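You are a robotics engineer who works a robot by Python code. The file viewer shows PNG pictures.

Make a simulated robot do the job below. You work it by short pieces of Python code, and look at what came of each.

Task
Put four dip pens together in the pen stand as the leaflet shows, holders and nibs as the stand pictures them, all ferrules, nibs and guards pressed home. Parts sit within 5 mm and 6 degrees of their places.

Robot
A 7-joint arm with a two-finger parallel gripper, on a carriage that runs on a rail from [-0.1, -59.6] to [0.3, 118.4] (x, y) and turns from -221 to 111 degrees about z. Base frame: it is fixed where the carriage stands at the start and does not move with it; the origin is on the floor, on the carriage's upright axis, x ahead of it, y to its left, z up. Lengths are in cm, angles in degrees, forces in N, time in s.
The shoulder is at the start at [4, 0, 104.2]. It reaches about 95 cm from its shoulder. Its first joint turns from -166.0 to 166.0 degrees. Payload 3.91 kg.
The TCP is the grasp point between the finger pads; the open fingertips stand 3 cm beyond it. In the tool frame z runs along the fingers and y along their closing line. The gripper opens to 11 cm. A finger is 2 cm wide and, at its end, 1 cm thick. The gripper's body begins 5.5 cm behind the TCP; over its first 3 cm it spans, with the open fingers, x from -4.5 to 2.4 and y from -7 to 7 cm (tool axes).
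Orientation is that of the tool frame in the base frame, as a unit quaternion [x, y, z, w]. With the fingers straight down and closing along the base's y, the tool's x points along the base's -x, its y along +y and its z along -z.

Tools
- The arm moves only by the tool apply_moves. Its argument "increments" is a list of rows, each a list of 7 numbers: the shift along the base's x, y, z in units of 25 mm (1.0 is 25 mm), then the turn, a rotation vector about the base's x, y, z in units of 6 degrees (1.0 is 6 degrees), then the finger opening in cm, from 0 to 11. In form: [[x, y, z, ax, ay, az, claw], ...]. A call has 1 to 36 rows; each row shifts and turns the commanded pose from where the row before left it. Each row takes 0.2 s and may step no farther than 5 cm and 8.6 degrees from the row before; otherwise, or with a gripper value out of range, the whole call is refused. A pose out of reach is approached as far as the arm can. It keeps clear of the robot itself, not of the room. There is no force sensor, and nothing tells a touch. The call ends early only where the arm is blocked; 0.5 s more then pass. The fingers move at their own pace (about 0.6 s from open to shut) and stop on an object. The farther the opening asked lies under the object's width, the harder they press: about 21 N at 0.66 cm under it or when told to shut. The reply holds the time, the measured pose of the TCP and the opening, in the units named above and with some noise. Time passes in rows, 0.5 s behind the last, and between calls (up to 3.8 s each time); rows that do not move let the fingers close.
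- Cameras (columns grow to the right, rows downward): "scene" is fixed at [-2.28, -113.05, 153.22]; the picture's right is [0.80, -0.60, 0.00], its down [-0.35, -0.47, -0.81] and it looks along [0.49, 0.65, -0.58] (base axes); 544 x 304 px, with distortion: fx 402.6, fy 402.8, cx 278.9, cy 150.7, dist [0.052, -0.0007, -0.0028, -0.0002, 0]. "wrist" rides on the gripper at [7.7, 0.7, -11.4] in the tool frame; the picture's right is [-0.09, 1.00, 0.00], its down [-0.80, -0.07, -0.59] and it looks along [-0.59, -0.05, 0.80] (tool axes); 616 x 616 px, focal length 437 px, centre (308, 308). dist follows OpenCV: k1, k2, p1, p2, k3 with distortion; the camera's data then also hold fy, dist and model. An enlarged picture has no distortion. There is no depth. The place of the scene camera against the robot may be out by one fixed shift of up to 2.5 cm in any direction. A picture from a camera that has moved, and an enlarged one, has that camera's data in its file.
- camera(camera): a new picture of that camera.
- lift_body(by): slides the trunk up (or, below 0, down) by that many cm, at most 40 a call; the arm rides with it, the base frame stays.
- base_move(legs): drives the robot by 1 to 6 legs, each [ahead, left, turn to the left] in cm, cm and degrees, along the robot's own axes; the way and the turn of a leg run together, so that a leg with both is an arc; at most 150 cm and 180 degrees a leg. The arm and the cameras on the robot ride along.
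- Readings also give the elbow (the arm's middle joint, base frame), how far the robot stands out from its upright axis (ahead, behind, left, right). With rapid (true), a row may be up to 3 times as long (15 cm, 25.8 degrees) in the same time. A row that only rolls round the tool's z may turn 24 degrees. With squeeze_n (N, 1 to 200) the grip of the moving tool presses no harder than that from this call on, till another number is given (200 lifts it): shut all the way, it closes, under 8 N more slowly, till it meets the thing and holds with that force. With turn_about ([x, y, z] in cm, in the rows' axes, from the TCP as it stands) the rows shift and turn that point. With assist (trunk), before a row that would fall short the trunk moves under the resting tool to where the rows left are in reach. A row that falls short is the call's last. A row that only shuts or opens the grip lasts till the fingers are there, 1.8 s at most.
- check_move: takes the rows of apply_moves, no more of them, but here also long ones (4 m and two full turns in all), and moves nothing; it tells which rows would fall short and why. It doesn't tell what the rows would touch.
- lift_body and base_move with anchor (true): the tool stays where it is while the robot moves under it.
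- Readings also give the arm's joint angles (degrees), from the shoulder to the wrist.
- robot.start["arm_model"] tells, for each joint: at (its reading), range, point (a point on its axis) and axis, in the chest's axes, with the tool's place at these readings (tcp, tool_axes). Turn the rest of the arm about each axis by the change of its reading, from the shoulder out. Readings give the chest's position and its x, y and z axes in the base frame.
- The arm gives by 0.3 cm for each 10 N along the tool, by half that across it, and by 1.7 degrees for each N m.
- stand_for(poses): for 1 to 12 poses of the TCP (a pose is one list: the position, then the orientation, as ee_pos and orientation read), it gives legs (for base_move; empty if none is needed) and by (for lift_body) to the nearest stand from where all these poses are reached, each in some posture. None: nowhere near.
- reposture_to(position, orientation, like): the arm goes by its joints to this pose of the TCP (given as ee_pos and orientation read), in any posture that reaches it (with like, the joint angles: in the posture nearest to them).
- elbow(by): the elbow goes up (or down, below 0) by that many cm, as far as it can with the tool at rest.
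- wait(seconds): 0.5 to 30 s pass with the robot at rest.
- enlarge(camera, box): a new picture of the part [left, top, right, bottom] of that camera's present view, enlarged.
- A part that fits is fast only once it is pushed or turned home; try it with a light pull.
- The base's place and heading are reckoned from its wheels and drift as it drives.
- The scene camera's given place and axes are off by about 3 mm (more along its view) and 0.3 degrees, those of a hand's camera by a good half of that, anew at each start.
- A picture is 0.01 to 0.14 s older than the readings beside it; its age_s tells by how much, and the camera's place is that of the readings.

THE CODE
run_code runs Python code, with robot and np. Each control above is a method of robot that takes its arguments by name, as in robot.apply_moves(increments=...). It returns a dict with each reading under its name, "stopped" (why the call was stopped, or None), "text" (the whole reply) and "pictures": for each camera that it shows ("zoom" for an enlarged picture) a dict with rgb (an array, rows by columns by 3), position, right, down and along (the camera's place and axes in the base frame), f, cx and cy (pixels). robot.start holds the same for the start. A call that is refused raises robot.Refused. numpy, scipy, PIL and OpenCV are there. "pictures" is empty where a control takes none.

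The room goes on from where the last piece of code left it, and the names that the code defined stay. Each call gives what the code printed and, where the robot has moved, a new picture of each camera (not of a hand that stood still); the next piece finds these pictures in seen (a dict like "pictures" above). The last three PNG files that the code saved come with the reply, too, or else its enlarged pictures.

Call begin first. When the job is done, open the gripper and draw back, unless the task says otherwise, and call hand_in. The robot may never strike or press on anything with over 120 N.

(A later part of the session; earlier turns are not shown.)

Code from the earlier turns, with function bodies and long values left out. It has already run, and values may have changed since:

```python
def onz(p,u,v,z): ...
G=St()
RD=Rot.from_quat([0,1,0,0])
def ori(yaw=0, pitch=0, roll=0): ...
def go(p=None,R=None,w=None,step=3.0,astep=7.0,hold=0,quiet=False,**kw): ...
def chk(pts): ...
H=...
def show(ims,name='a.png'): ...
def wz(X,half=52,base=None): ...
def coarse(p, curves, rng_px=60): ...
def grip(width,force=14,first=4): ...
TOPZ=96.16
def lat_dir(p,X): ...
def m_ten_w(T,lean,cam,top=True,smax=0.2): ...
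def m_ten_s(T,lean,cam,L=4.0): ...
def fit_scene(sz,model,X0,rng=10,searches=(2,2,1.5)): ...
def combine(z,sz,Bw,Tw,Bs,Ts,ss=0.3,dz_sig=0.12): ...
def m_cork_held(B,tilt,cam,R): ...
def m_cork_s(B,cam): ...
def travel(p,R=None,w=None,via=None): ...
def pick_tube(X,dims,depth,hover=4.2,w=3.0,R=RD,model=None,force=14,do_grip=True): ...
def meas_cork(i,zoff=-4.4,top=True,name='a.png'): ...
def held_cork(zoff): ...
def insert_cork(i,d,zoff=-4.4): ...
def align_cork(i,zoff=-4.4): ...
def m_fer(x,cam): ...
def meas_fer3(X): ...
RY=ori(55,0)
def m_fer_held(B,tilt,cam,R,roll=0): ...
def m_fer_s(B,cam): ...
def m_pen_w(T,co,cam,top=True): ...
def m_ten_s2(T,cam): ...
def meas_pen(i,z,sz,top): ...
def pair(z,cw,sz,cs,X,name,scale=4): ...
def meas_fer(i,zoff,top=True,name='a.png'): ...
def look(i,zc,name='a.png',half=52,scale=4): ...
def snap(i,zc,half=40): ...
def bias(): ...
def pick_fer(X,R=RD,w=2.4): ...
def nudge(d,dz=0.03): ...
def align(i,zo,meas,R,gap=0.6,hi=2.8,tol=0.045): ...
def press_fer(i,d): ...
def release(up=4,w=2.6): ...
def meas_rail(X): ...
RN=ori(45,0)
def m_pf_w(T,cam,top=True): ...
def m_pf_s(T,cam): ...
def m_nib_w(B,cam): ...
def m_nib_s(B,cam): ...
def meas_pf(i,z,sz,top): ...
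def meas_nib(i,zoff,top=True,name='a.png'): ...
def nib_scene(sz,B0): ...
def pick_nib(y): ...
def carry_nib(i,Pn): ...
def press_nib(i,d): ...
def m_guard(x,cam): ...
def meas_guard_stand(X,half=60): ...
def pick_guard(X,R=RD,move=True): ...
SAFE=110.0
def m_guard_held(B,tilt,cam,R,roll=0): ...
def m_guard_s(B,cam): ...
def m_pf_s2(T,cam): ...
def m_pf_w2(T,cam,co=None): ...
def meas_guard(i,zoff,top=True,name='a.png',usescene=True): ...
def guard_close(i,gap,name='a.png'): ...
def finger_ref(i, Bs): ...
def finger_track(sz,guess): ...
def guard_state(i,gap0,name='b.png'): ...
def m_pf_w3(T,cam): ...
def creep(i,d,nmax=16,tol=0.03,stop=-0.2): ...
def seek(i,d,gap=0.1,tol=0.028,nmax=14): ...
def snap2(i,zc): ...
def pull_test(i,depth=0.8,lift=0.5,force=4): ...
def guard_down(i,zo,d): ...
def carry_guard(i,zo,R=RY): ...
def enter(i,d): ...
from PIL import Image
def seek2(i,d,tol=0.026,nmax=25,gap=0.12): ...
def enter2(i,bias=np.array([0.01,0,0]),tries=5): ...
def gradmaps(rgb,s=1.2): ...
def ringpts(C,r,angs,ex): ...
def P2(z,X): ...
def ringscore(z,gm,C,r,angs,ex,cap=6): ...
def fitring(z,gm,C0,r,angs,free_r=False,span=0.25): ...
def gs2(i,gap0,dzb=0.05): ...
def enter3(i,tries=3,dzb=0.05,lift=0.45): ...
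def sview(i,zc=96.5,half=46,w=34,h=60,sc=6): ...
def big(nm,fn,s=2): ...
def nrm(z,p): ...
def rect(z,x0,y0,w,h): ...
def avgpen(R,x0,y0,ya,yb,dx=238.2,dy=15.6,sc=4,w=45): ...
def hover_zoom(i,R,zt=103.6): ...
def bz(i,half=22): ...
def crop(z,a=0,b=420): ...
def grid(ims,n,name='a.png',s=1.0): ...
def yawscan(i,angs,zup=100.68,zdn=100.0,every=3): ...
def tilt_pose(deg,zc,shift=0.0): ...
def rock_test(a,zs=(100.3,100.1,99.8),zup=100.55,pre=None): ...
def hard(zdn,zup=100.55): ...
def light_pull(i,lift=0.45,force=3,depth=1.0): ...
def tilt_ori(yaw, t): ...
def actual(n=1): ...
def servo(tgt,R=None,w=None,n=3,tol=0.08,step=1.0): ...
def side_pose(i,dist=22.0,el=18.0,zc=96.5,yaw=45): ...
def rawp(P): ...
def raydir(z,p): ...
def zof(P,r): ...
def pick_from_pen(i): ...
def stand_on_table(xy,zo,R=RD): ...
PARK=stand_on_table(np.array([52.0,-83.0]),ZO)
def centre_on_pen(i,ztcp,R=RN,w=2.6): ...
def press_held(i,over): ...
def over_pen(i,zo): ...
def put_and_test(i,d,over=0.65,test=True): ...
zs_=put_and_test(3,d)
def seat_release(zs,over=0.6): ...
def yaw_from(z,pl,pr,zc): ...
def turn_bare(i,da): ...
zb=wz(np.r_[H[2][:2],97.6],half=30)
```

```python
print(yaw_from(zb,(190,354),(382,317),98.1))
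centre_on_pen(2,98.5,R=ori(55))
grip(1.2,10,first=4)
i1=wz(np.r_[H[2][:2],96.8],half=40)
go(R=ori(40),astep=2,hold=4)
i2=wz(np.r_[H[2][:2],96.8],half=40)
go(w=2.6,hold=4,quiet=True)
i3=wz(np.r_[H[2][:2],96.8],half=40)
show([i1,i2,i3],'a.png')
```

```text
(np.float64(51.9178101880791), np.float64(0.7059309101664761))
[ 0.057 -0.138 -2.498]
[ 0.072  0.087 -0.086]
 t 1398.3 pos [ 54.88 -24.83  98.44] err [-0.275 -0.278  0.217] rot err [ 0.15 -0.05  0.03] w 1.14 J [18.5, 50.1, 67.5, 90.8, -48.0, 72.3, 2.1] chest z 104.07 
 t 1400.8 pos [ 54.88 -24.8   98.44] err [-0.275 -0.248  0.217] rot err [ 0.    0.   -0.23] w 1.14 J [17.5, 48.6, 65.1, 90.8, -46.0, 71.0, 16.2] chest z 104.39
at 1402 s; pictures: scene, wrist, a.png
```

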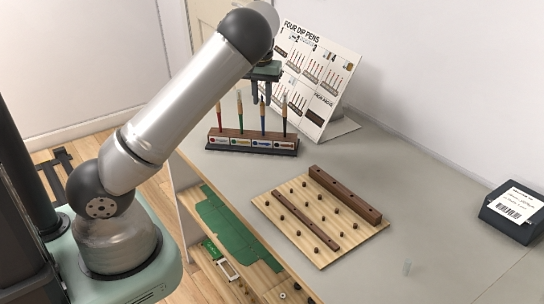

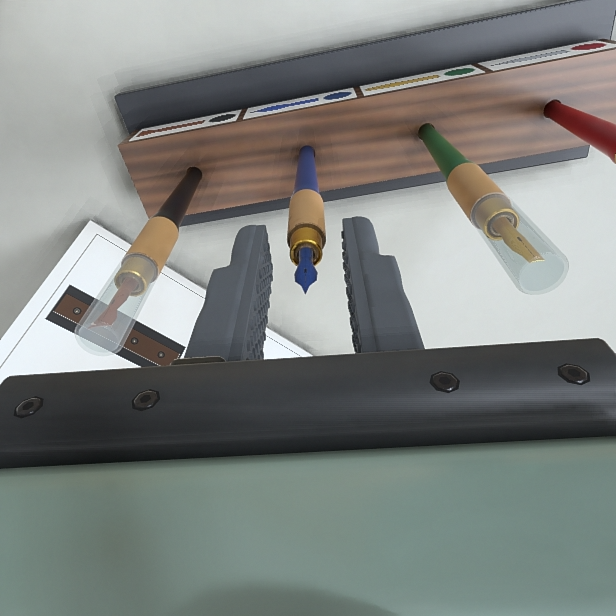

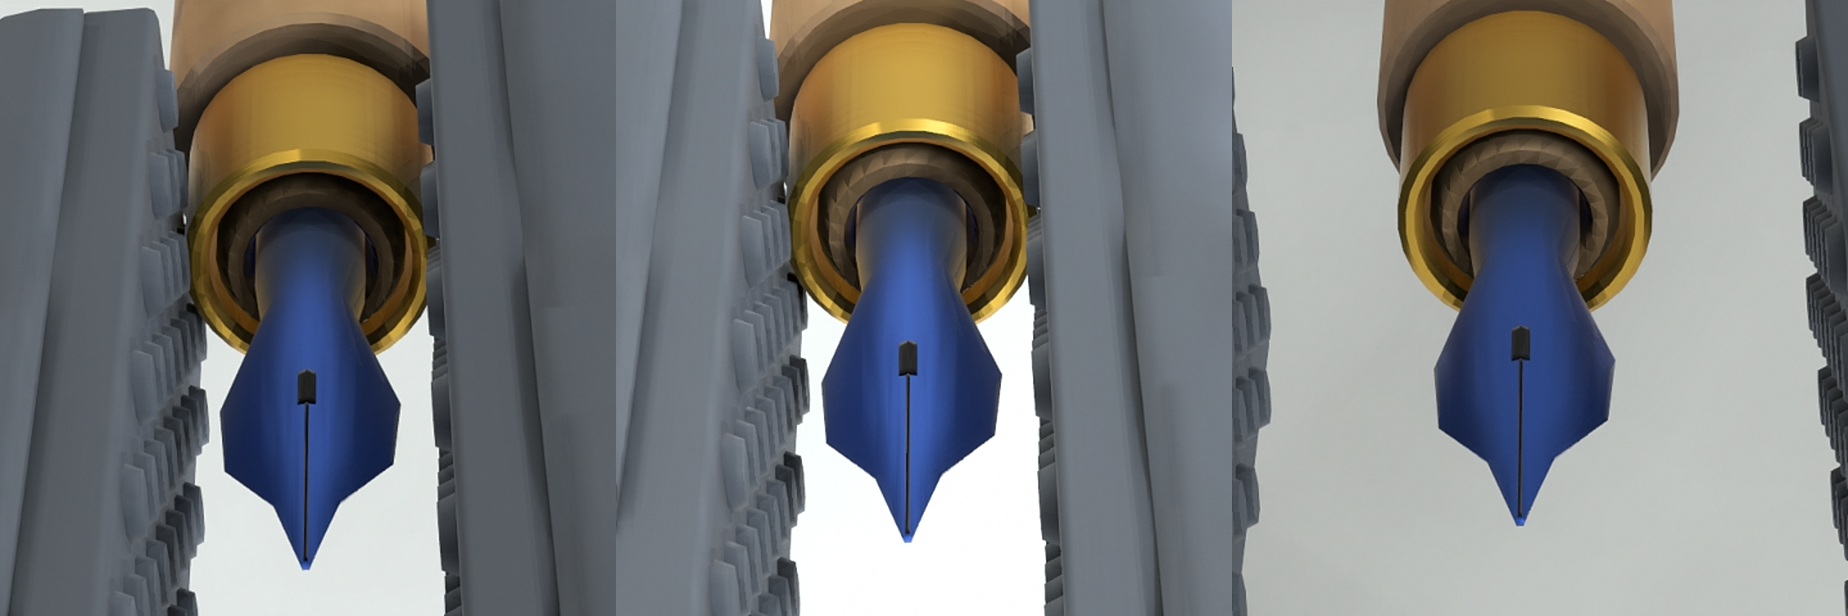

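```python
y3=yaw_from(i3,(1439-1232,428),(1609-1232,420),98.1)[0]; print(y3, yaw_from(i1,(226,471),(393,464),98.1))
grip(1.2,10,first=4)
go(R=ori(40+45-y3),astep=2,hold=4)
go(w=2.6,hold=4,quiet=True)
go(G.p+[0,0,2.5],R=RN,step=1.0,hold=4,quiet=True)
zb=wz(np.r_[H[2][:2],97.6],half=30); show([zb],'a.png')
```

```text
37.98073104663257 (np.float64(52.718504310459195), np.float64(0.7035871378784898))
 t 1405.7 pos [ 54.89 -24.8   98.44] err [-0.265 -0.248  0.217] rot err [ 0.04 -0.11 -0.12] w 1.11 J [17.5, 48.6, 65.1, 90.8, -46.0, 71.0, 16.2] chest z 104.39 
 t 1407.4 pos [ 54.92 -24.8   98.46] err [-0.235 -0.248  0.237] rot err [0.   0.   0.01] w 1.11 J [18.0, 49.3, 66.2, 90.8, -47.0, 71.5, 9.6] chest z 104.39
at 1410 s; pictures: scene, wrist, a.png
```

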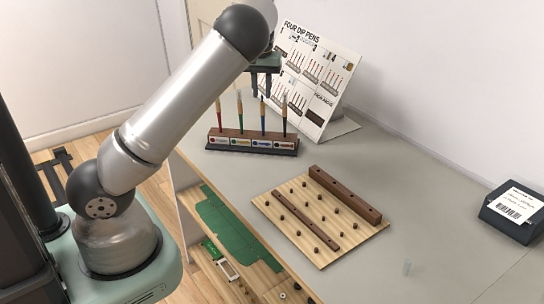

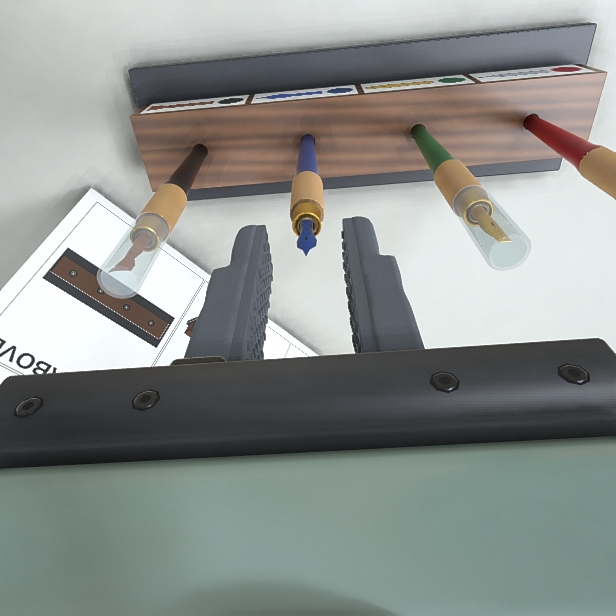

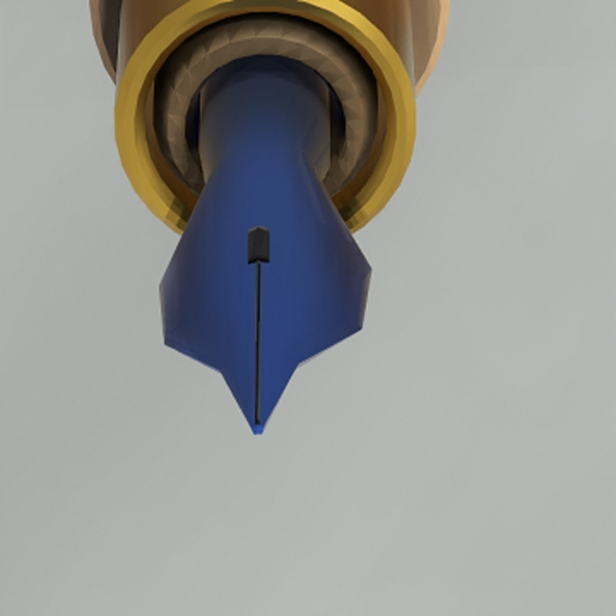

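```python
print(yaw_from(zb,(165,343),(362,329),98.1))
go(G.p+[0,0,3.0],quiet=True)
ZO=pick_from_pen(1); print(ZO)
d=over_pen(2,ZO); print(d)
assert np.linalg.norm(d[:2])<0.25 and 0.6<d[2]<1.2
zs_=put_and_test(2,d)
```

```text
(np.float64(44.667075788125885), np.float64(0.7054124551247435))
fit [ 50.133 -19.743] med|r| 0.54 n 91/92
fit [ 50.202 -19.842] med|r| 0.71 n 92/92
offset [-0.018 -0.12   0.716]
fit [ 50.105 -19.84 ] med|r| 0.41 n 92/92
offset [ 0.154 -0.017  0.605]
fit [ 50.145 -19.789] med|r| 0.58 n 92/92
offset [-0.137  0.028  0.683]
fit [ 50.081 -19.77 ] med|r| 0.70 n 91/92
offset [0.077 0.042 0.512]
 t 1423.4 pos [ 50.06 -19.78  99.86] err [-0.319 -0.172  0.233] rot err [ 0.15 -0.05 -0.23] w 1.44 J [14.4, 47.1, 69.2, 94.6, -46.1, 71.6, 9.8] chest z 104.38 
-4.762360534895663
held in tool [0.074 0.017 4.76 ] tilt [0.237 0.069]
wrist d [-0.194  0.006  4.519] | scene lat -0.148 dz 4.566 | joint d [-0.198 -0.009  4.556] T [ 54.977 -24.736  96.134] chi 1.2
held in tool [0.074 0.017 4.761] tilt [0.237 0.075]
wrist d [-0.021  0.033  3.939] | scene lat -0.092 dz 3.849 | joint d [-0.002  0.09   3.793] T [ 54.908 -24.79   96.158] chi 6.8
held in tool [0.074 0.017 4.761] tilt [0.237 0.075]
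wrist d [-0.075 -0.002  0.98 ] | scene lat -0.060 dz 0.919 | joint d [-0.05   0.029  0.893] T [ 54.959 -24.75   96.14 ] chi 1.2
[-0.05   0.029  0.893]
['tool d [-0.091 -0.088] gap 0.134 sil/bot [-0.105 -0.089] [-0.078 -0.087] g [-0.007  0.001] cmd z 100.73', 'tool d [0.    0.007] gap 0.057 sil/bot [-0.013  0.006] [0.013 0.007] g [-0.008 -0.   ] cmd z 100.76', 'tool d [0.002 0.003] gap -0.200 sil/bot [-0.012  0.002] [0.017 0.004] g [-0.007 -0.001] cmd z 100.46'] True
 t 1442.5 pos [ 54.96 -24.77  99.97] err [-0.238 -0.275  1.038] rot err [ 0.26 -0.25 -0.23] w 1.41 J [18.5, 49.2, 67.9, 89.7, -46.9, 73.4, 1.7] chest z 104.14 
 t 1445.2 pos [ 55.15 -24.8  100.16] err [-0.048 -0.305  0.178] rot err [ 0.11 -0.2  -0.33] w 1.41 J [18.7, 49.5, 68.8, 89.4, -47.3, 74.4, 2.0] chest z 104.25
at 1445 s; pictures: scene, wrist, b.png, a.png
```

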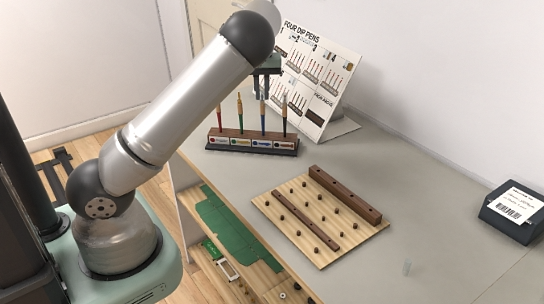

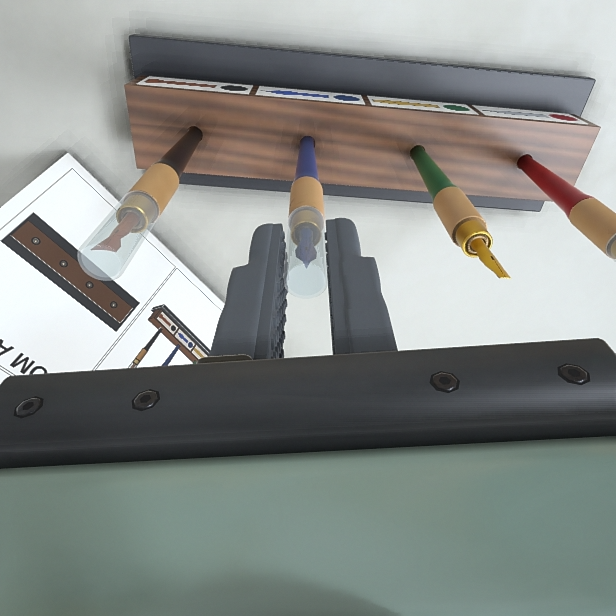

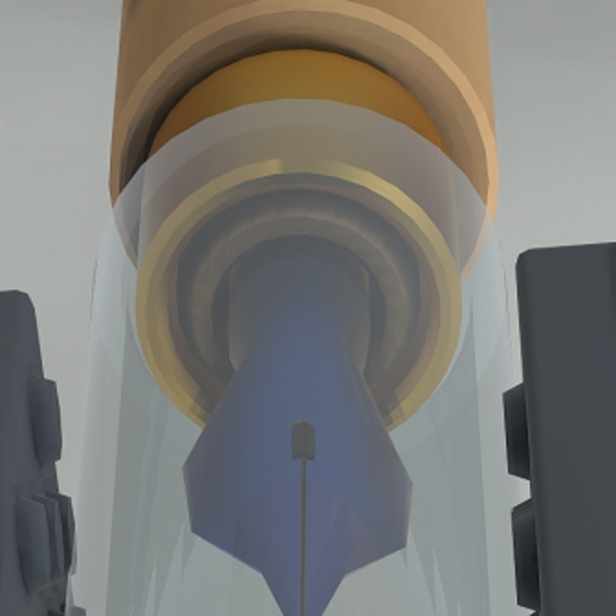

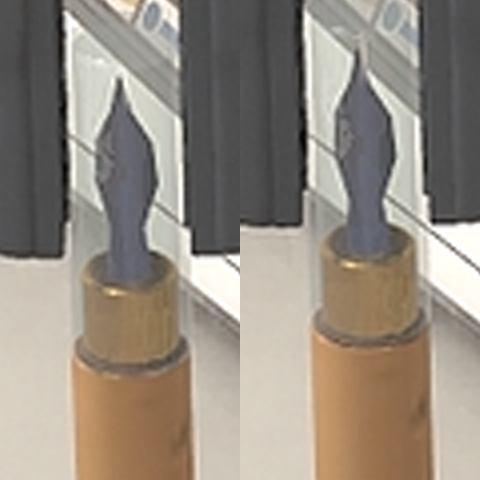

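```python
def set_release(zs):
    go([G.p[0],G.p[1],zs-0.25],step=0.1,hold=4)
    go(w=1.9,hold=3,quiet=True); go(w=3.0,hold=3,quiet=True)
    go(G.p+[0,0,4.2],step=1.2,hold=1,quiet=True)
set_release(zs_)
a=sview(2,w=30,sc=4)
ZO=pick_from_pen(3); print(ZO)
d=over_pen(1,ZO); print(d)
assert np.linalg.norm(d[:2])<0.25 and 0.6<d[2]<1.2
zs_=put_and_test(1,d)
show([a],'c.png')
```

```text
t 1447.5 pos [ 55.03 -24.69  99.94] err [-0.168 -0.195  0.608] rot err [ 0.11 -0.2  -0.33] w 1.41 J [18.6, 49.6, 68.5, 89.6, -47.5, 73.9, 2.1] chest z 104.25 
fit [ 59.734 -29.383] med|r| 0.91 n 89/92
fit [ 59.778 -29.281] med|r| 0.56 n 84/92
offset [-0.072 -0.11   0.706]
fit [ 59.756 -29.432] med|r| 0.47 n 83/92
offset [ 0.026 -0.012  0.816]
 t 1460.1 pos [ 59.83 -29.51 100.03] err [-0.187 -0.284  0.236] rot err [ 0.11 -0.2  -0.33] w 1.44 J [21.1, 52.7, 67.6, 82.5, -49.0, 77.1, -5.7] chest z 104.23 
-5.066127673331209
held in tool [0.037 0.004 5.053] tilt [0.077 0.21 ]
wrist d [-0.215  0.058  4.634] | scene lat -0.191 dz 4.620 | joint d [-0.198  0.066  4.597] T [ 50.119 -19.846  96.139] chi 1.4
held in tool [0.038 0.005 5.05 ] tilt [0.081 0.201]
wrist d [0.014 0.009 4.024] | scene lat 0.041 dz 4.019 | joint d [0.031 0.012 3.999] T [ 50.1   -19.886  96.156] chi 1.7
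held in tool [0.038 0.005 5.05 ] tilt [0.081 0.201]
wrist d [0.017 0.059 0.589] | scene lat -0.011 dz 0.625 | joint d [0.    0.034 0.656] T [ 50.1   -19.872  96.149] chi 0.4
[0.    0.034 0.656]
['on rim', 'tool d [0.01  0.008] gap 0.277 sil/bot [0.002 0.008] [0.017 0.008] g [-0.009  0.004] cmd z 101.16', 'tool d [ 0.013 -0.01 ] gap -0.194 sil/bot [ 0.005 -0.01 ] [ 0.021 -0.009] g [-0.008  0.005] cmd z 100.64'] True
 t 1493.3 pos [ 50.02 -19.75 100.04] err [-0.339 -0.117  0.934] rot err [ 0.06 -0.36  0.03] w 1.39 J [14.2, 46.8, 69.0, 94.5, -46.1, 71.5, 9.4] chest z 104.25 
 t 1496.0 pos [ 50.18 -19.79 100.45] err [-0.179 -0.157  0.294] rot err [0.   0.   0.03] w 1.39 J [14.2, 46.4, 69.2, 94.2, -45.5, 72.1, 9.0] chest z 104.23
at 1496 s; pictures: scene, wrist, b.png, a.png, c.png
```

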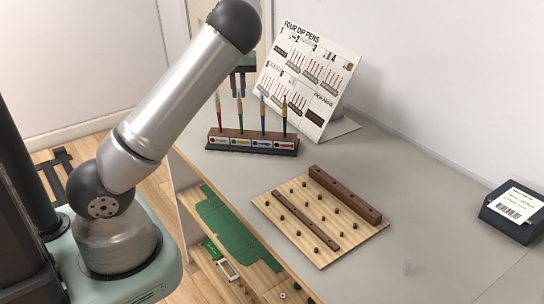

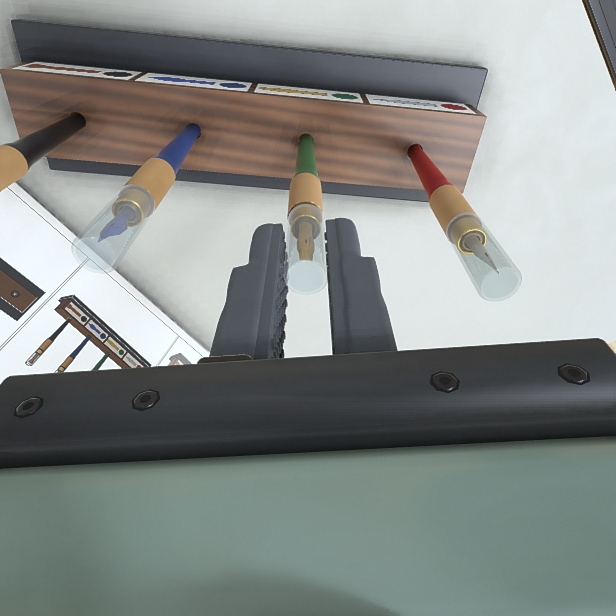

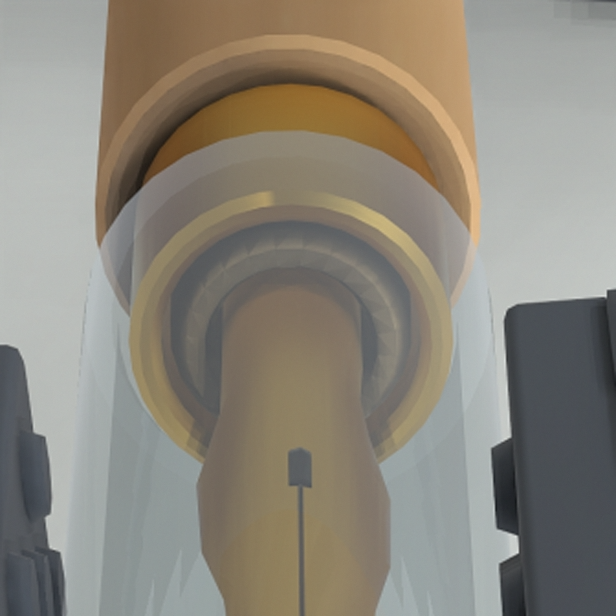

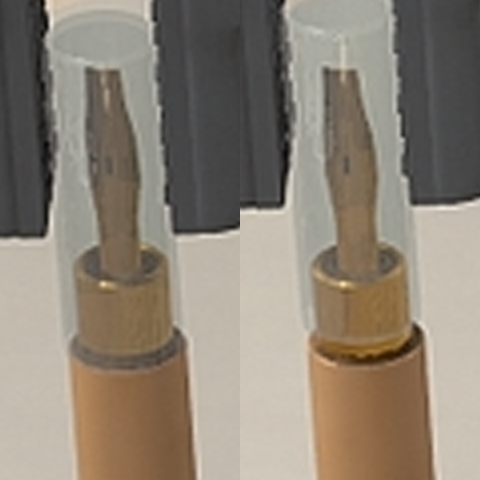

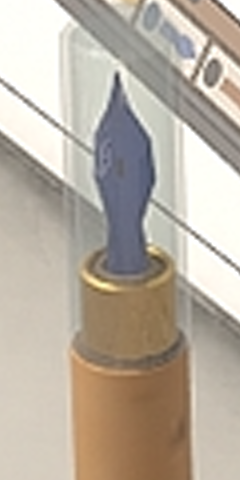

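```python
set_release(zs_+0.15)
ZO=pick_from_pen(0); print(ZO)
d=over_pen(3,ZO); print(d)
assert np.linalg.norm(d[:2])<0.25 and 0.55<d[2]<1.2
zs_=put_and_test(3,d)
```

```text
t 1497.9 pos [ 50.11 -19.8  100.15] err [-0.249 -0.167  0.494] rot err [ 0.05 -0.1   0.03] w 1.39 J [14.1, 46.6, 68.8, 94.5, -45.7, 71.6, 9.2] chest z 104.23 
fit [ 45.4   -15.098] med|r| 0.27 n 92/92
fit [ 45.385 -15.09 ] med|r| 0.16 n 92/92
offset [ 0.076 -0.092  0.62 ]
fit [ 45.322 -15.032] med|r| 0.21 n 92/92
offset [-0.015  0.006  0.602]
 t 1510.7 pos [ 45.42 -15.13  99.81] err [-0.068 -0.238  0.132] rot err [0.35 0.31 0.13] w 1.41 J [8.9, 44.9, 69.3, 97.7, -44.3, 69.8, 16.4] chest z 104.15 
-4.852364128798769
held in tool [0.004 0.017 4.813] tilt [0.229 0.03 ]
wrist d [-0.058  0.118  4.509] | scene lat -0.116 dz 4.573 | joint d [-0.081  0.089  4.599] T [ 59.729 -29.546  96.132] chi 0.8
held in tool [0.008 0.017 4.805] tilt [0.258 0.022]
wrist d [-0.005  0.052  3.948] | scene lat -0.030 dz 3.978 | joint d [-0.014  0.038  3.989] T [ 59.756 -29.521  96.118] chi 2.1
held in tool [0.008 0.017 4.805] tilt [0.258 0.022]
wrist d [ 0.034 -0.033  0.663] | scene lat 0.050 dz 0.635 | joint d [ 0.059 -0.004  0.582] T [ 59.721 -29.564  96.14 ] chi 1.1
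[ 0.059 -0.004  0.582]
['tool d [0.014 0.064] gap 0.152 sil/bot [-0.     0.062] [0.029 0.065] g [-0.008  0.   ] cmd z 100.85', 'tool d [ 0.004 -0.008] gap 0.181 sil/bot [-0.011 -0.01 ] [ 0.019 -0.006] g [-0.008 -0.001] cmd z 100.85', 'tool d [-0.006 -0.014] gap -0.276 sil/bot [-0.022 -0.016] [ 0.011 -0.013] g [-0.008 -0.003] cmd z 100.43'] True
 t 1532.6 pos [ 59.74 -29.6   99.79] err [-0.216 -0.256  0.814] rot err [ 0.05 -0.1   0.18] w 1.4 J [21.0, 52.6, 67.1, 82.7, -48.8, 76.6, -6.2] chest z 104.19 
 t 1535.3 pos [ 59.74 -29.61 100.33] err [-0.216 -0.266  0.304] rot err [0.   0.   0.18] w 1.4 J [21.1, 52.1, 67.2, 82.5, -48.2, 77.0, -6.6] chest z 104.23
at 1535 s; pictures: scene, wrist, b.png, a.png
```

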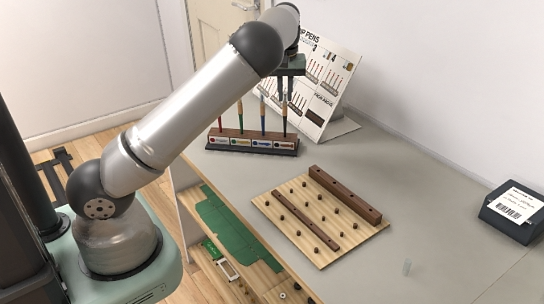

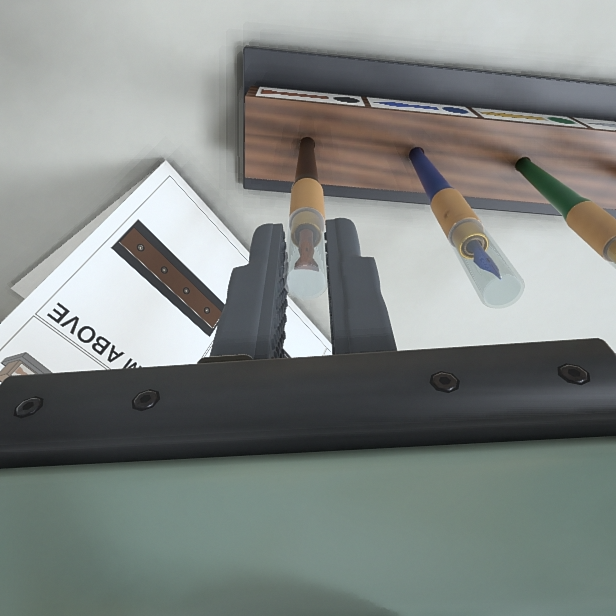

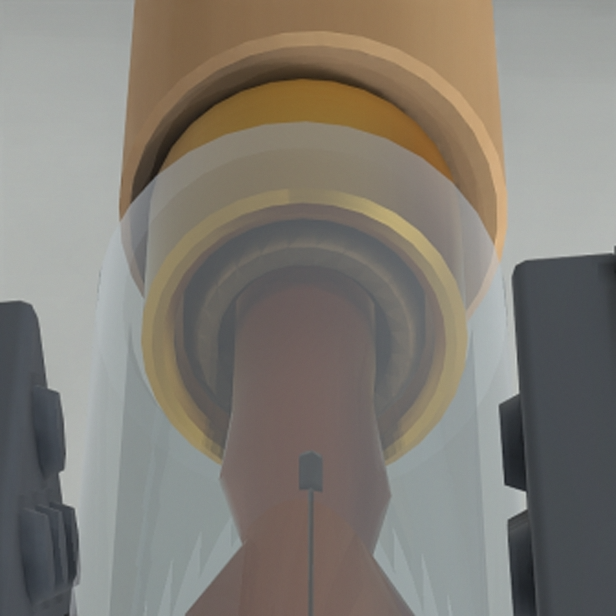

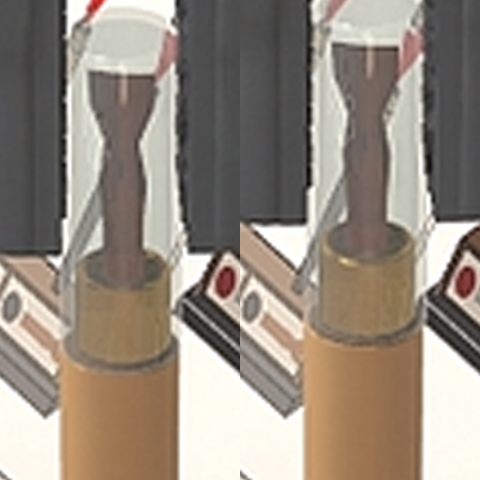

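```python
set_release(zs_+0.05)
ZO=pick_from_pen(1); print(ZO)
d=over_pen(0,ZO); print(d)
assert np.linalg.norm(d[:2])<0.25 and 0.5<d[2]<1.2
zs_=put_and_test(0,d)
```

```text
t 1537.4 pos [ 59.76 -29.5   99.86] err [-0.196 -0.156  0.434] rot err [0.   0.   0.18] w 1.4 J [20.9, 52.3, 66.8, 82.7, -48.4, 76.6, -6.5] chest z 104.23 
fit [ 50.19  -19.742] med|r| 0.22 n 91/92
fit [ 50.005 -19.749] med|r| 0.35 n 92/92
offset [0.157 0.013 0.666]
fit [ 50.124 -19.672] med|r| 0.56 n 92/92
offset [-0.082 -0.009  0.67 ]
fit [ 50.119 -19.676] med|r| 0.54 n 92/92
offset [-0.075 -0.008  0.66 ]
 t 1552.1 pos [ 50.08 -19.97  99.77] err [-0.251 -0.353  0.115] rot err [0.   0.   0.18] w 1.43 J [14.5, 47.0, 69.3, 94.8, -46.1, 71.6, 9.5] chest z 104.2 
-4.910241110083348
held in tool [-0.018  0.009  4.821] tilt [0.132 0.143]
wrist d [-0.242 -0.1    4.458] | scene lat -0.077 dz 4.583 | joint d [-0.228 -0.133  4.534] T [ 45.443 -14.855  96.091] chi 20.5
held in tool [-0.018  0.009  4.82 ] tilt [0.134 0.142]
wrist d [0.193 0.254 3.845] | scene lat 0.062 dz 3.910 | joint d [0.173 0.225 3.936] T [ 45.319 -15.032  96.153] chi 1.4
held in tool [-0.017  0.01   4.819] tilt [0.135 0.136]
wrist d [0.013 0.063 3.749] | scene lat -0.001 dz 3.784 | joint d [0.012 0.053 3.775] T [ 45.316 -15.047  96.154] chi 0.7
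held in tool [-0.017  0.01   4.819] tilt [0.135 0.136]
wrist d [0.045 0.012 0.744] | scene lat 0.042 dz 0.752 | joint d [0.053 0.019 0.723] T [ 45.296 -15.076  96.164] chi 0.1
[0.053 0.019 0.723]
['tool d [ 0.061 -0.025] gap 0.166 sil/bot [ 0.055 -0.026] [ 0.067 -0.024] g [-0.008  0.005] cmd z 100.81', 'tool d [-0.047 -0.032] gap 0.159 sil/bot [-0.054 -0.033] [-0.04 -0.03] g [-0.008  0.005] cmd z 100.81', 'tool d [ 0.017 -0.012] gap -0.174 sil/bot [ 0.009 -0.012] [ 0.026 -0.012] g [-0.007  0.003] cmd z 100.41'] True
 t 1595.4 pos [ 45.29 -15.06  99.76] err [-0.293 -0.112  0.909] rot err [ 0.11 -0.2   0.18] w 1.41 J [8.6, 45.0, 69.0, 97.6, -44.7, 69.7, 16.6] chest z 104.29 
 t 1598.1 pos [ 45.41 -15.09 100.11] err [-0.173 -0.142  0.209] rot err [0.1  0.05 0.13] w 1.41 J [9.0, 45.2, 69.9, 97.5, -45.0, 70.5, 16.9] chest z 104.24
at 1598 s; pictures: scene, wrist, b.png, a.png
```

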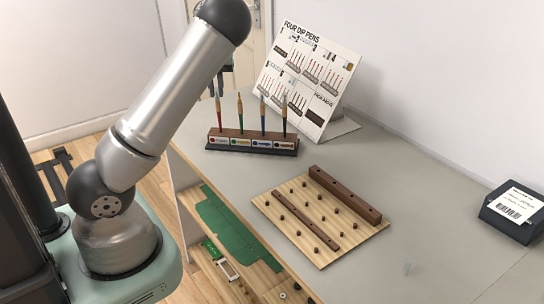

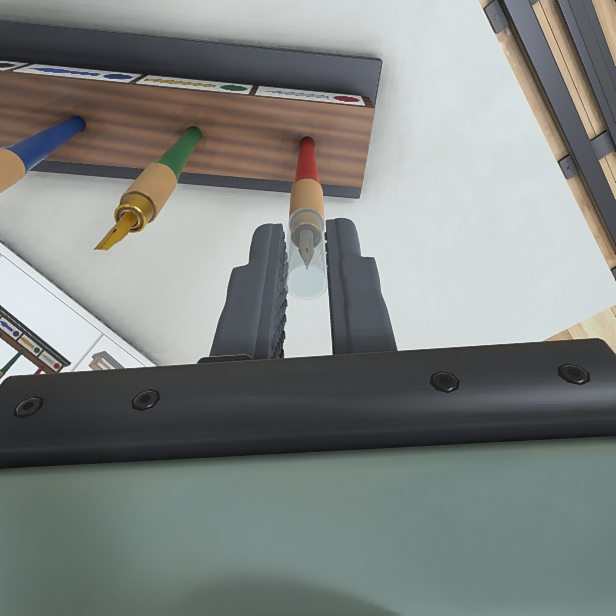

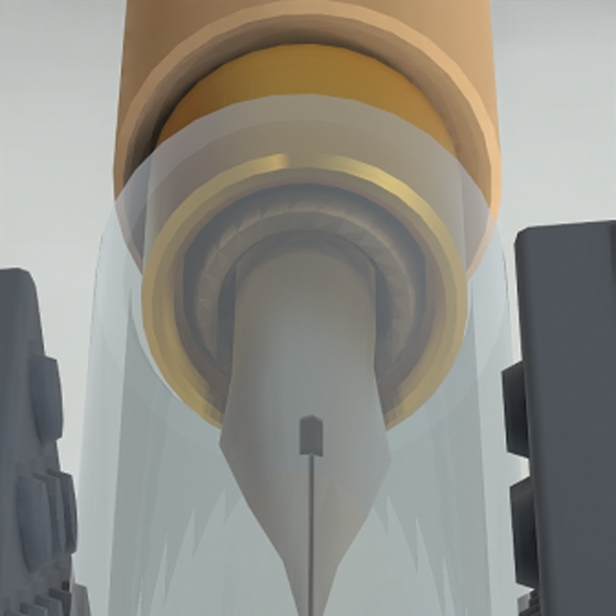

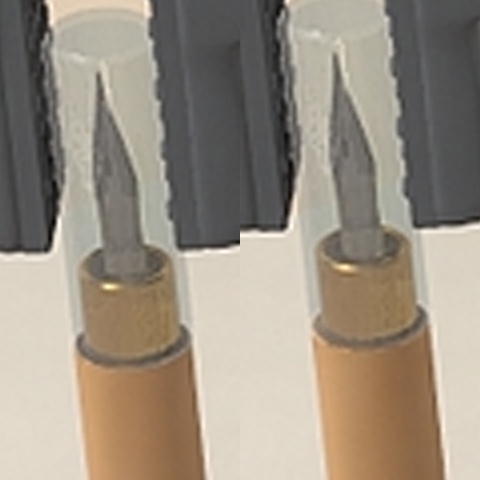

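```python
set_release(zs_+0.1)
travel([PARK[0]+0.15,PARK[1]+0.2,88.9],RD,3.0)
go(hold=3,quiet=True)
Xm,tp,im=meas_guard_stand(PARK); print(Xm,tp)
ZO=pick_guard(Xm,RD,move=False); print(ZO)
```

```text
t 1600.2 pos [ 45.29 -15.13  99.95] err [-0.293 -0.182  0.599] rot err [ 0.15 -0.05  0.18] w 1.41 J [8.9, 45.3, 69.6, 97.6, -45.1, 70.2, 16.9] chest z 104.25 
 t 1610.5 pos [ 51.97 -82.86  89.11] err [-0.17  -0.111  0.21 ] rot err [0.34 0.   0.  ] w 3.01 J [70.9, 60.1, 58.9, 82.9, -53.0, 67.5, -4.3] chest z 104.15 
fit [ 51.957 -82.995] med|r| 0.45 n 83/92
[ 51.957 -82.995  84.08 ] [ 51.892 -82.77   89.118]
fit [ 51.958 -82.994] med|r| 0.47 n 83/92
offset [ 0.066 -0.224 -5.038]
 t 1613.5 pos [ 52.09 -83.25  85.03] err [-0.109 -0.3    0.35 ] rot err [0.34 0.   0.  ] w 3.01 J [69.8, 63.8, 56.4, 82.6, -55.7, 64.2, -3.5] chest z 104.32 
fit [ 52.106 -83.045] med|r| 0.70 n 88/92
offset [-0.092  0.137 -0.749]
fit [ 51.947 -83.16 ] med|r| 1.34 n 75/92
offset [ 0.07   0.077 -0.944]
fit [ 51.977 -83.15 ] med|r| 0.84 n 85/92
offset [-0.081 -0.054 -0.809]
 t 1618.2 pos [ 52.15 -83.07  84.86] err [-0.02 -0.24  0.18] rot err [0.34 0.   0.  ] w 1.38 J [69.8, 63.7, 56.4, 82.9, -55.7, 64.1, -3.3] chest z 104.32 
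-5.0594060577536055
at 1620 s; pictures: scene, wrist, c.png
```

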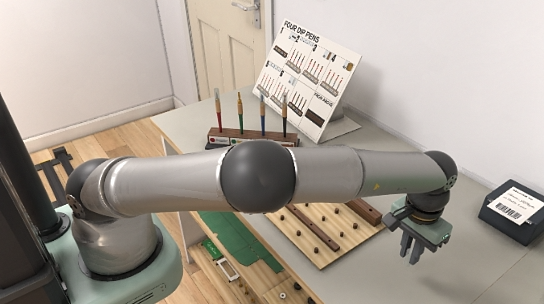

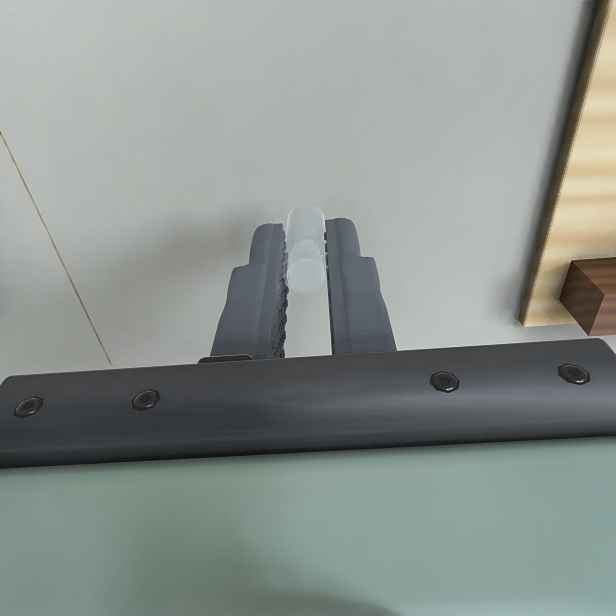

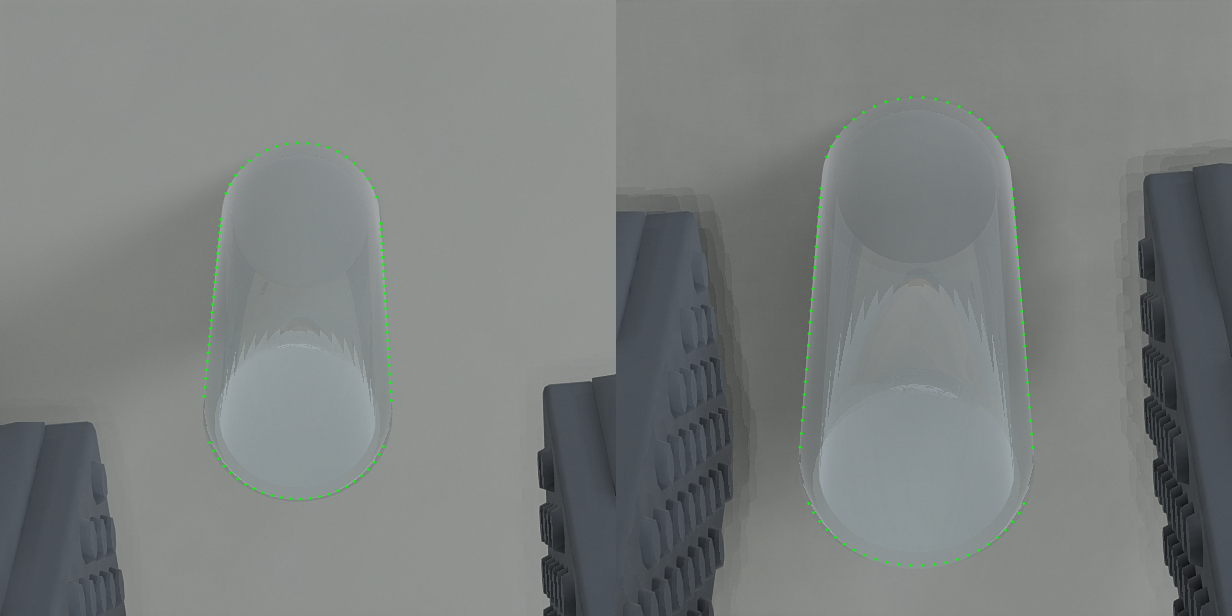

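```python
ZO=-4.95
travel([H[1][0]+0.17,H[1][1]+0.25,TOPZ+4.3-ZO-0.2],RY)
d=over_pen(1,ZO); print(d)
assert np.linalg.norm(d[:2])<0.25 and 0.5<d[2]<1.2
zs_=put_and_test(1,d)
```

```text
t 1625.9 pos [ 49.92 -19.64 105.5 ] err [-0.376 -0.044  0.29 ] rot err [0.2  0.11 0.03] w 1.38 J [15.3, 44.3, 73.1, 90.2, -42.9, 78.0, 7.5] chest z 104.33 
held in tool [0.123 0.012 4.938] tilt [0.198 0.089]
wrist d [-0.256  0.128  4.463] | scene lat -0.265 dz 4.463 | joint d [-0.245  0.131  4.444] T [ 50.132 -19.847  96.134] chi 1.5
held in tool [0.122 0.012 4.939] tilt [0.196 0.092]
wrist d [-0.002 -0.028  3.918] | scene lat 0.042 dz 3.938 | joint d [ 0.007 -0.033  3.922] T [ 50.128 -19.859  96.146] chi 1.6
held in tool [0.122 0.012 4.939] tilt [0.196 0.092]
wrist d [-0.019 -0.071  0.847] | scene lat 0.041 dz 0.782 | joint d [ 0.013 -0.039  0.752] T [ 50.12  -19.864  96.148] chi 1.3
[ 0.013 -0.039  0.752]
['tool d [-0.057  0.082] gap 0.218 sil/bot [-0.065  0.081] [-0.05   0.082] g [-0.006  0.001] cmd z 101.00', 'tool d [-0.003  0.02 ] gap 0.066 sil/bot [-0.011  0.018] [0.005 0.021] g [-0.006  0.002] cmd z 100.99', 'tool d [-0.009  0.014] gap -0.251 sil/bot [-0.018  0.013] [0.001 0.015] g [-0.006  0.001] cmd z 100.68'] True
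 t 1661.1 pos [ 50.22 -19.9   99.99] err [-0.211 -0.254  0.79 ] rot err [0.1  0.05 0.18] w 1.35 J [14.8, 48.0, 70.5, 94.2, -47.1, 72.6, 10.0] chest z 104.28 
 t 1663.8 pos [ 50.17 -19.91 100.42] err [-0.261 -0.264  0.17 ] rot err [ 0.2   0.11 -0.08] w 1.35 J [14.9, 47.6, 70.7, 94.0, -46.5, 73.0, 9.7] chest z 104.28
at 1664 s; pictures: scene, wrist, b.png, a.png
```

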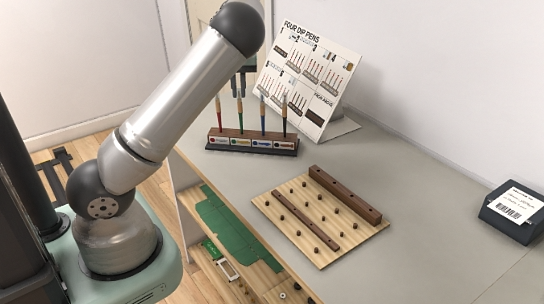

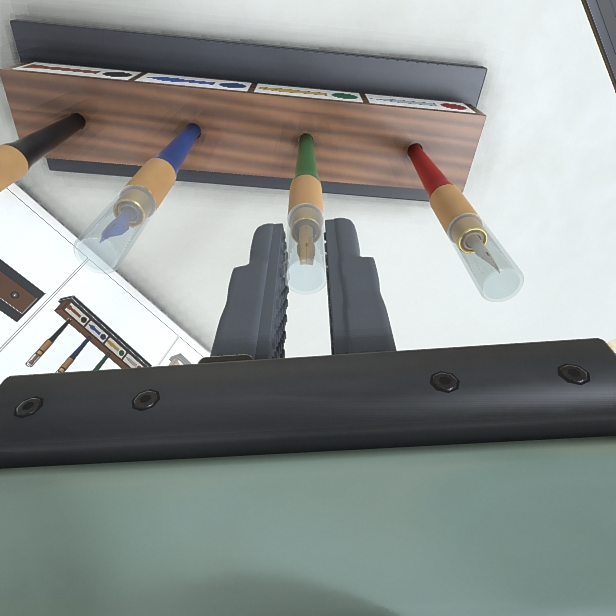

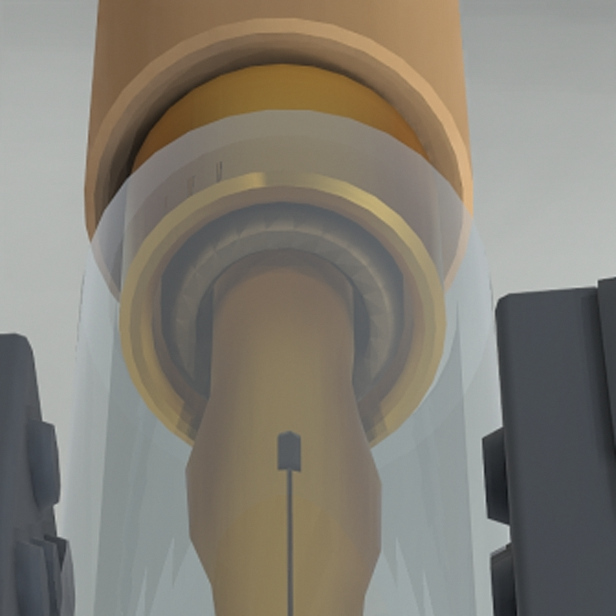

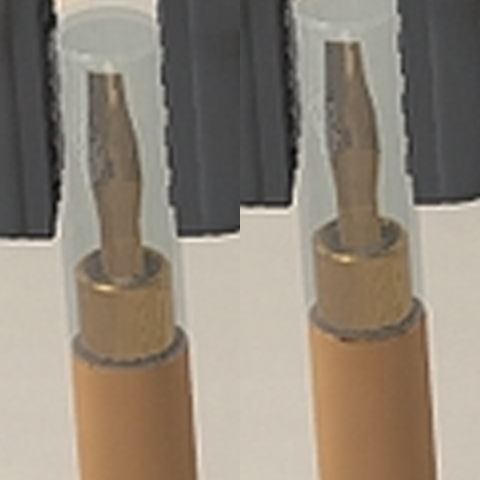

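```python
set_release(zs_+0.08)
go([H[0][0]+0.17,H[0][1]+0.2,104.5],R=RN,quiet=True)
ZF=[];ZN=[]
for i in range(4):
    go([H[i][0]+0.17,H[i][1]+0.25,103.2],R=RN,w=3.0,hold=4,quiet=True)
    ZF.append(wz(np.r_[H[i][:2],95.9],half=24)); ZN.append(wz(np.r_[H[i][:2],97.9],half=26))
grid([z['rgb'] for z in ZF],2,'a.png'); grid([z['rgb'] for z in ZN],2,'b.png')
```

```text
t 1665.9 pos [ 50.13 -19.83 100.02] err [-0.301 -0.184  0.34 ] rot err [ 0.2   0.11 -0.08] w 1.35 J [14.8, 47.8, 70.4, 94.3, -46.7, 72.5, 9.8] chest z 104.28
at 1676 s; pictures: scene, wrist, a.png, b.png
```

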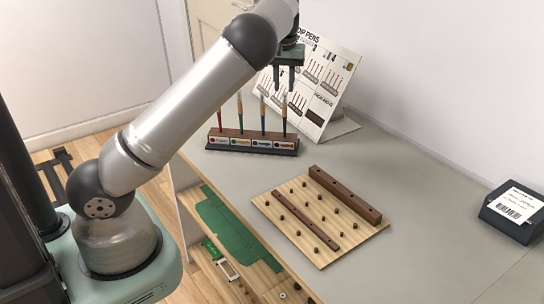

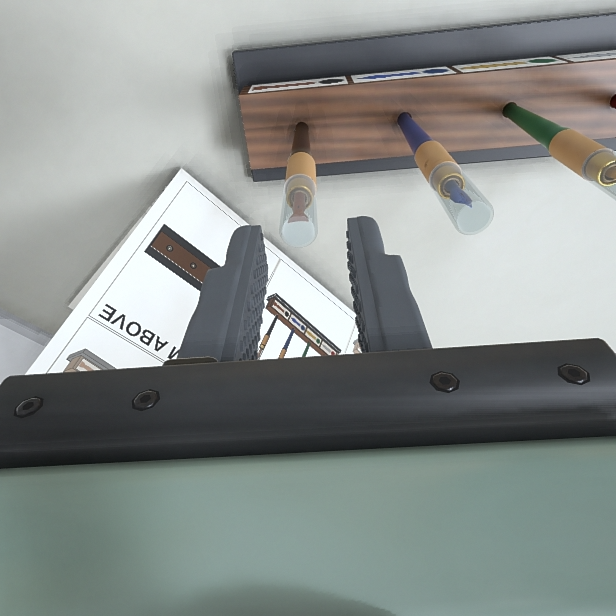

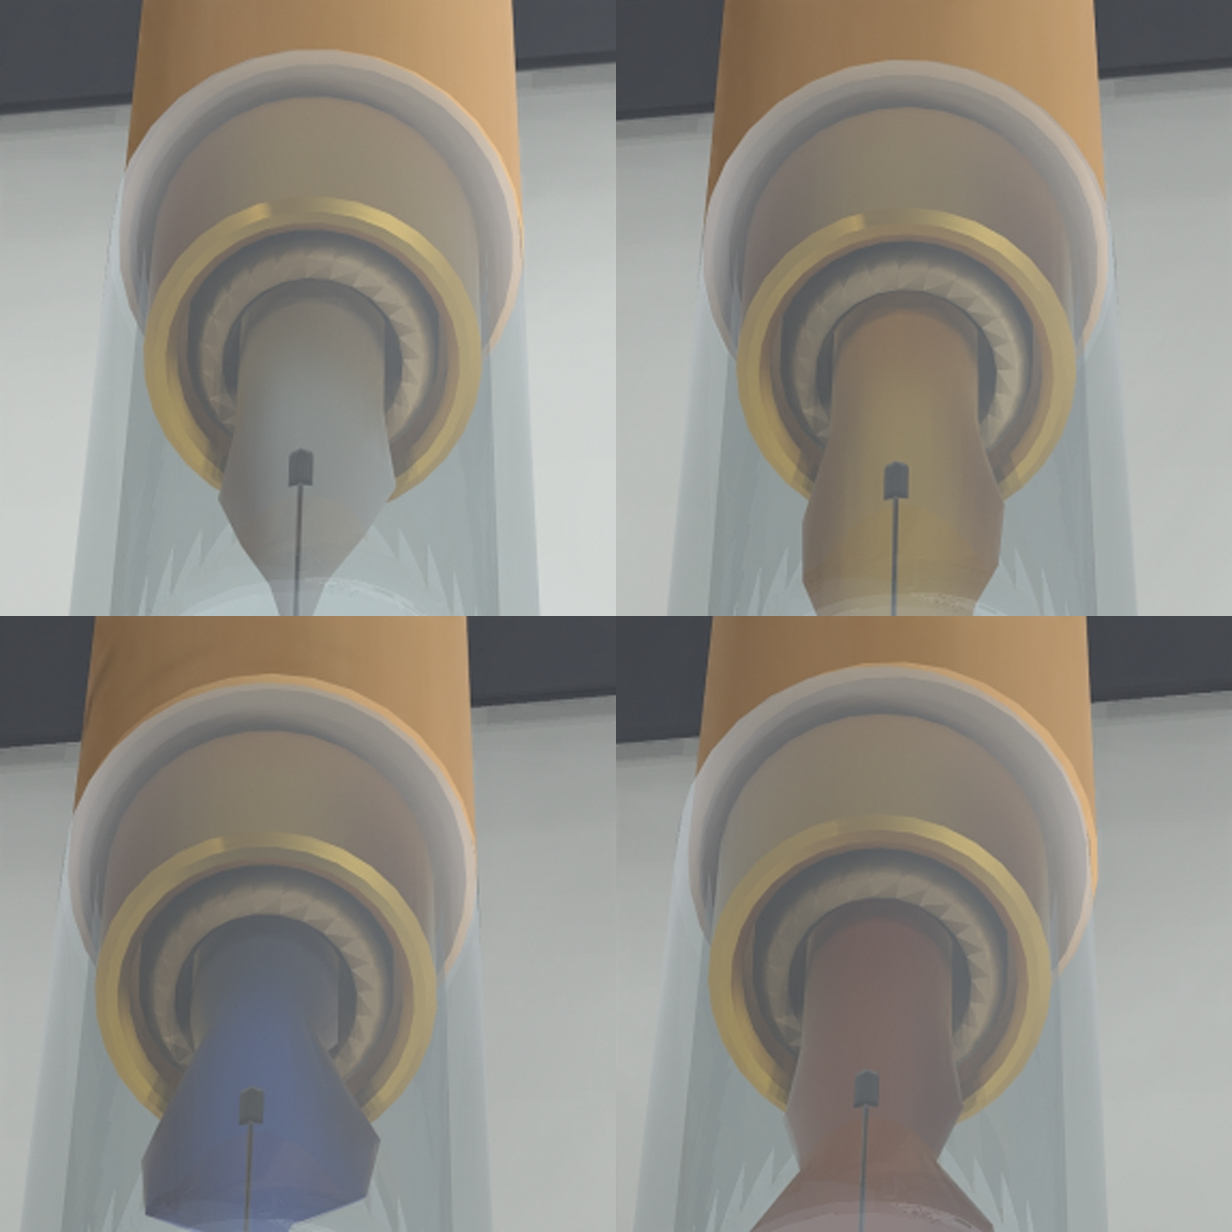

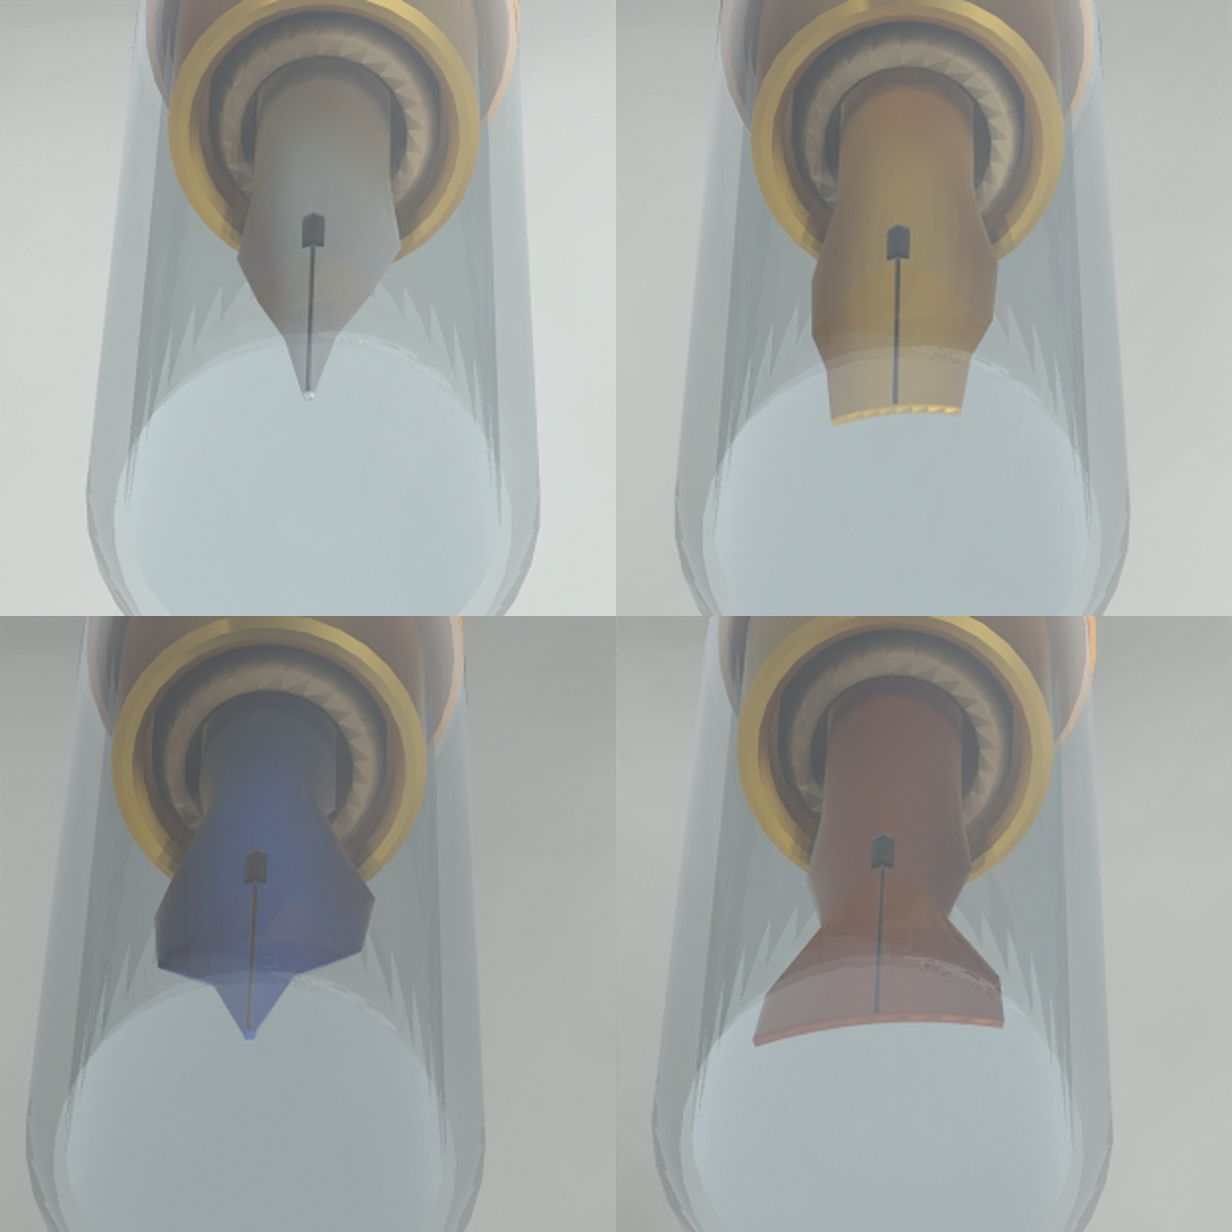

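```python
print([round(float(y[0]),1) for y in [yaw_from(ZN[0],(238,260),(400,246),97.7), yaw_from(ZN[1],(833-616,425),(961-616,414),98.96), yaw_from(ZN[2],(158,966-616),(362,950-616),98.1), yaw_from(ZN[3],(755-616,1046-616),(1004-616,1026-616),98.96)]])
go([G.p[0],G.p[1],SAFE],quiet=True)
Rs=tilt_ori(45,-45)
mid=(H[1]+H[2])/2; fr=ori(45).apply([1,0,0])
cam=np.r_[mid[:2],96.5]+27*(np.cos(np.radians(22))*fr+np.array([0,0,np.sin(np.radians(22))]))
p=cam-Rs.apply([7.7,0.7,-11.4]); print(p)
chk([([p[0],p[1],SAFE],Rs),(p,Rs)])
go([p[0],p[1],SAFE],R=Rs,w=11,astep=6,quiet=True)
go(p,step=2,hold=4)
r=robot.enlarge(camera='wrist',box=[120,0,500,380]); za=r['pictures']['zoom']
Image.fromarray(za['rgb'][::-1,::-1]).resize((1232,1232),Image.BICUBIC).save('a.png')
```

```text
[45.3, 45.4, 44.8, 45.1]
[ 44.873 -30.897 103.998]
every row is in reach
 t 1681.2 pos [ 44.68 -31.17 104.08] err [-0.193 -0.273  0.082] rot err [-0.19  0.12 -0.1 ] w 10.99 J [74.3, 28.0, 97.4, 137.1, -49.5, 8.3, 15.5] chest z 104.37
at 1681 s; pictures: scene, wrist, a.png
```

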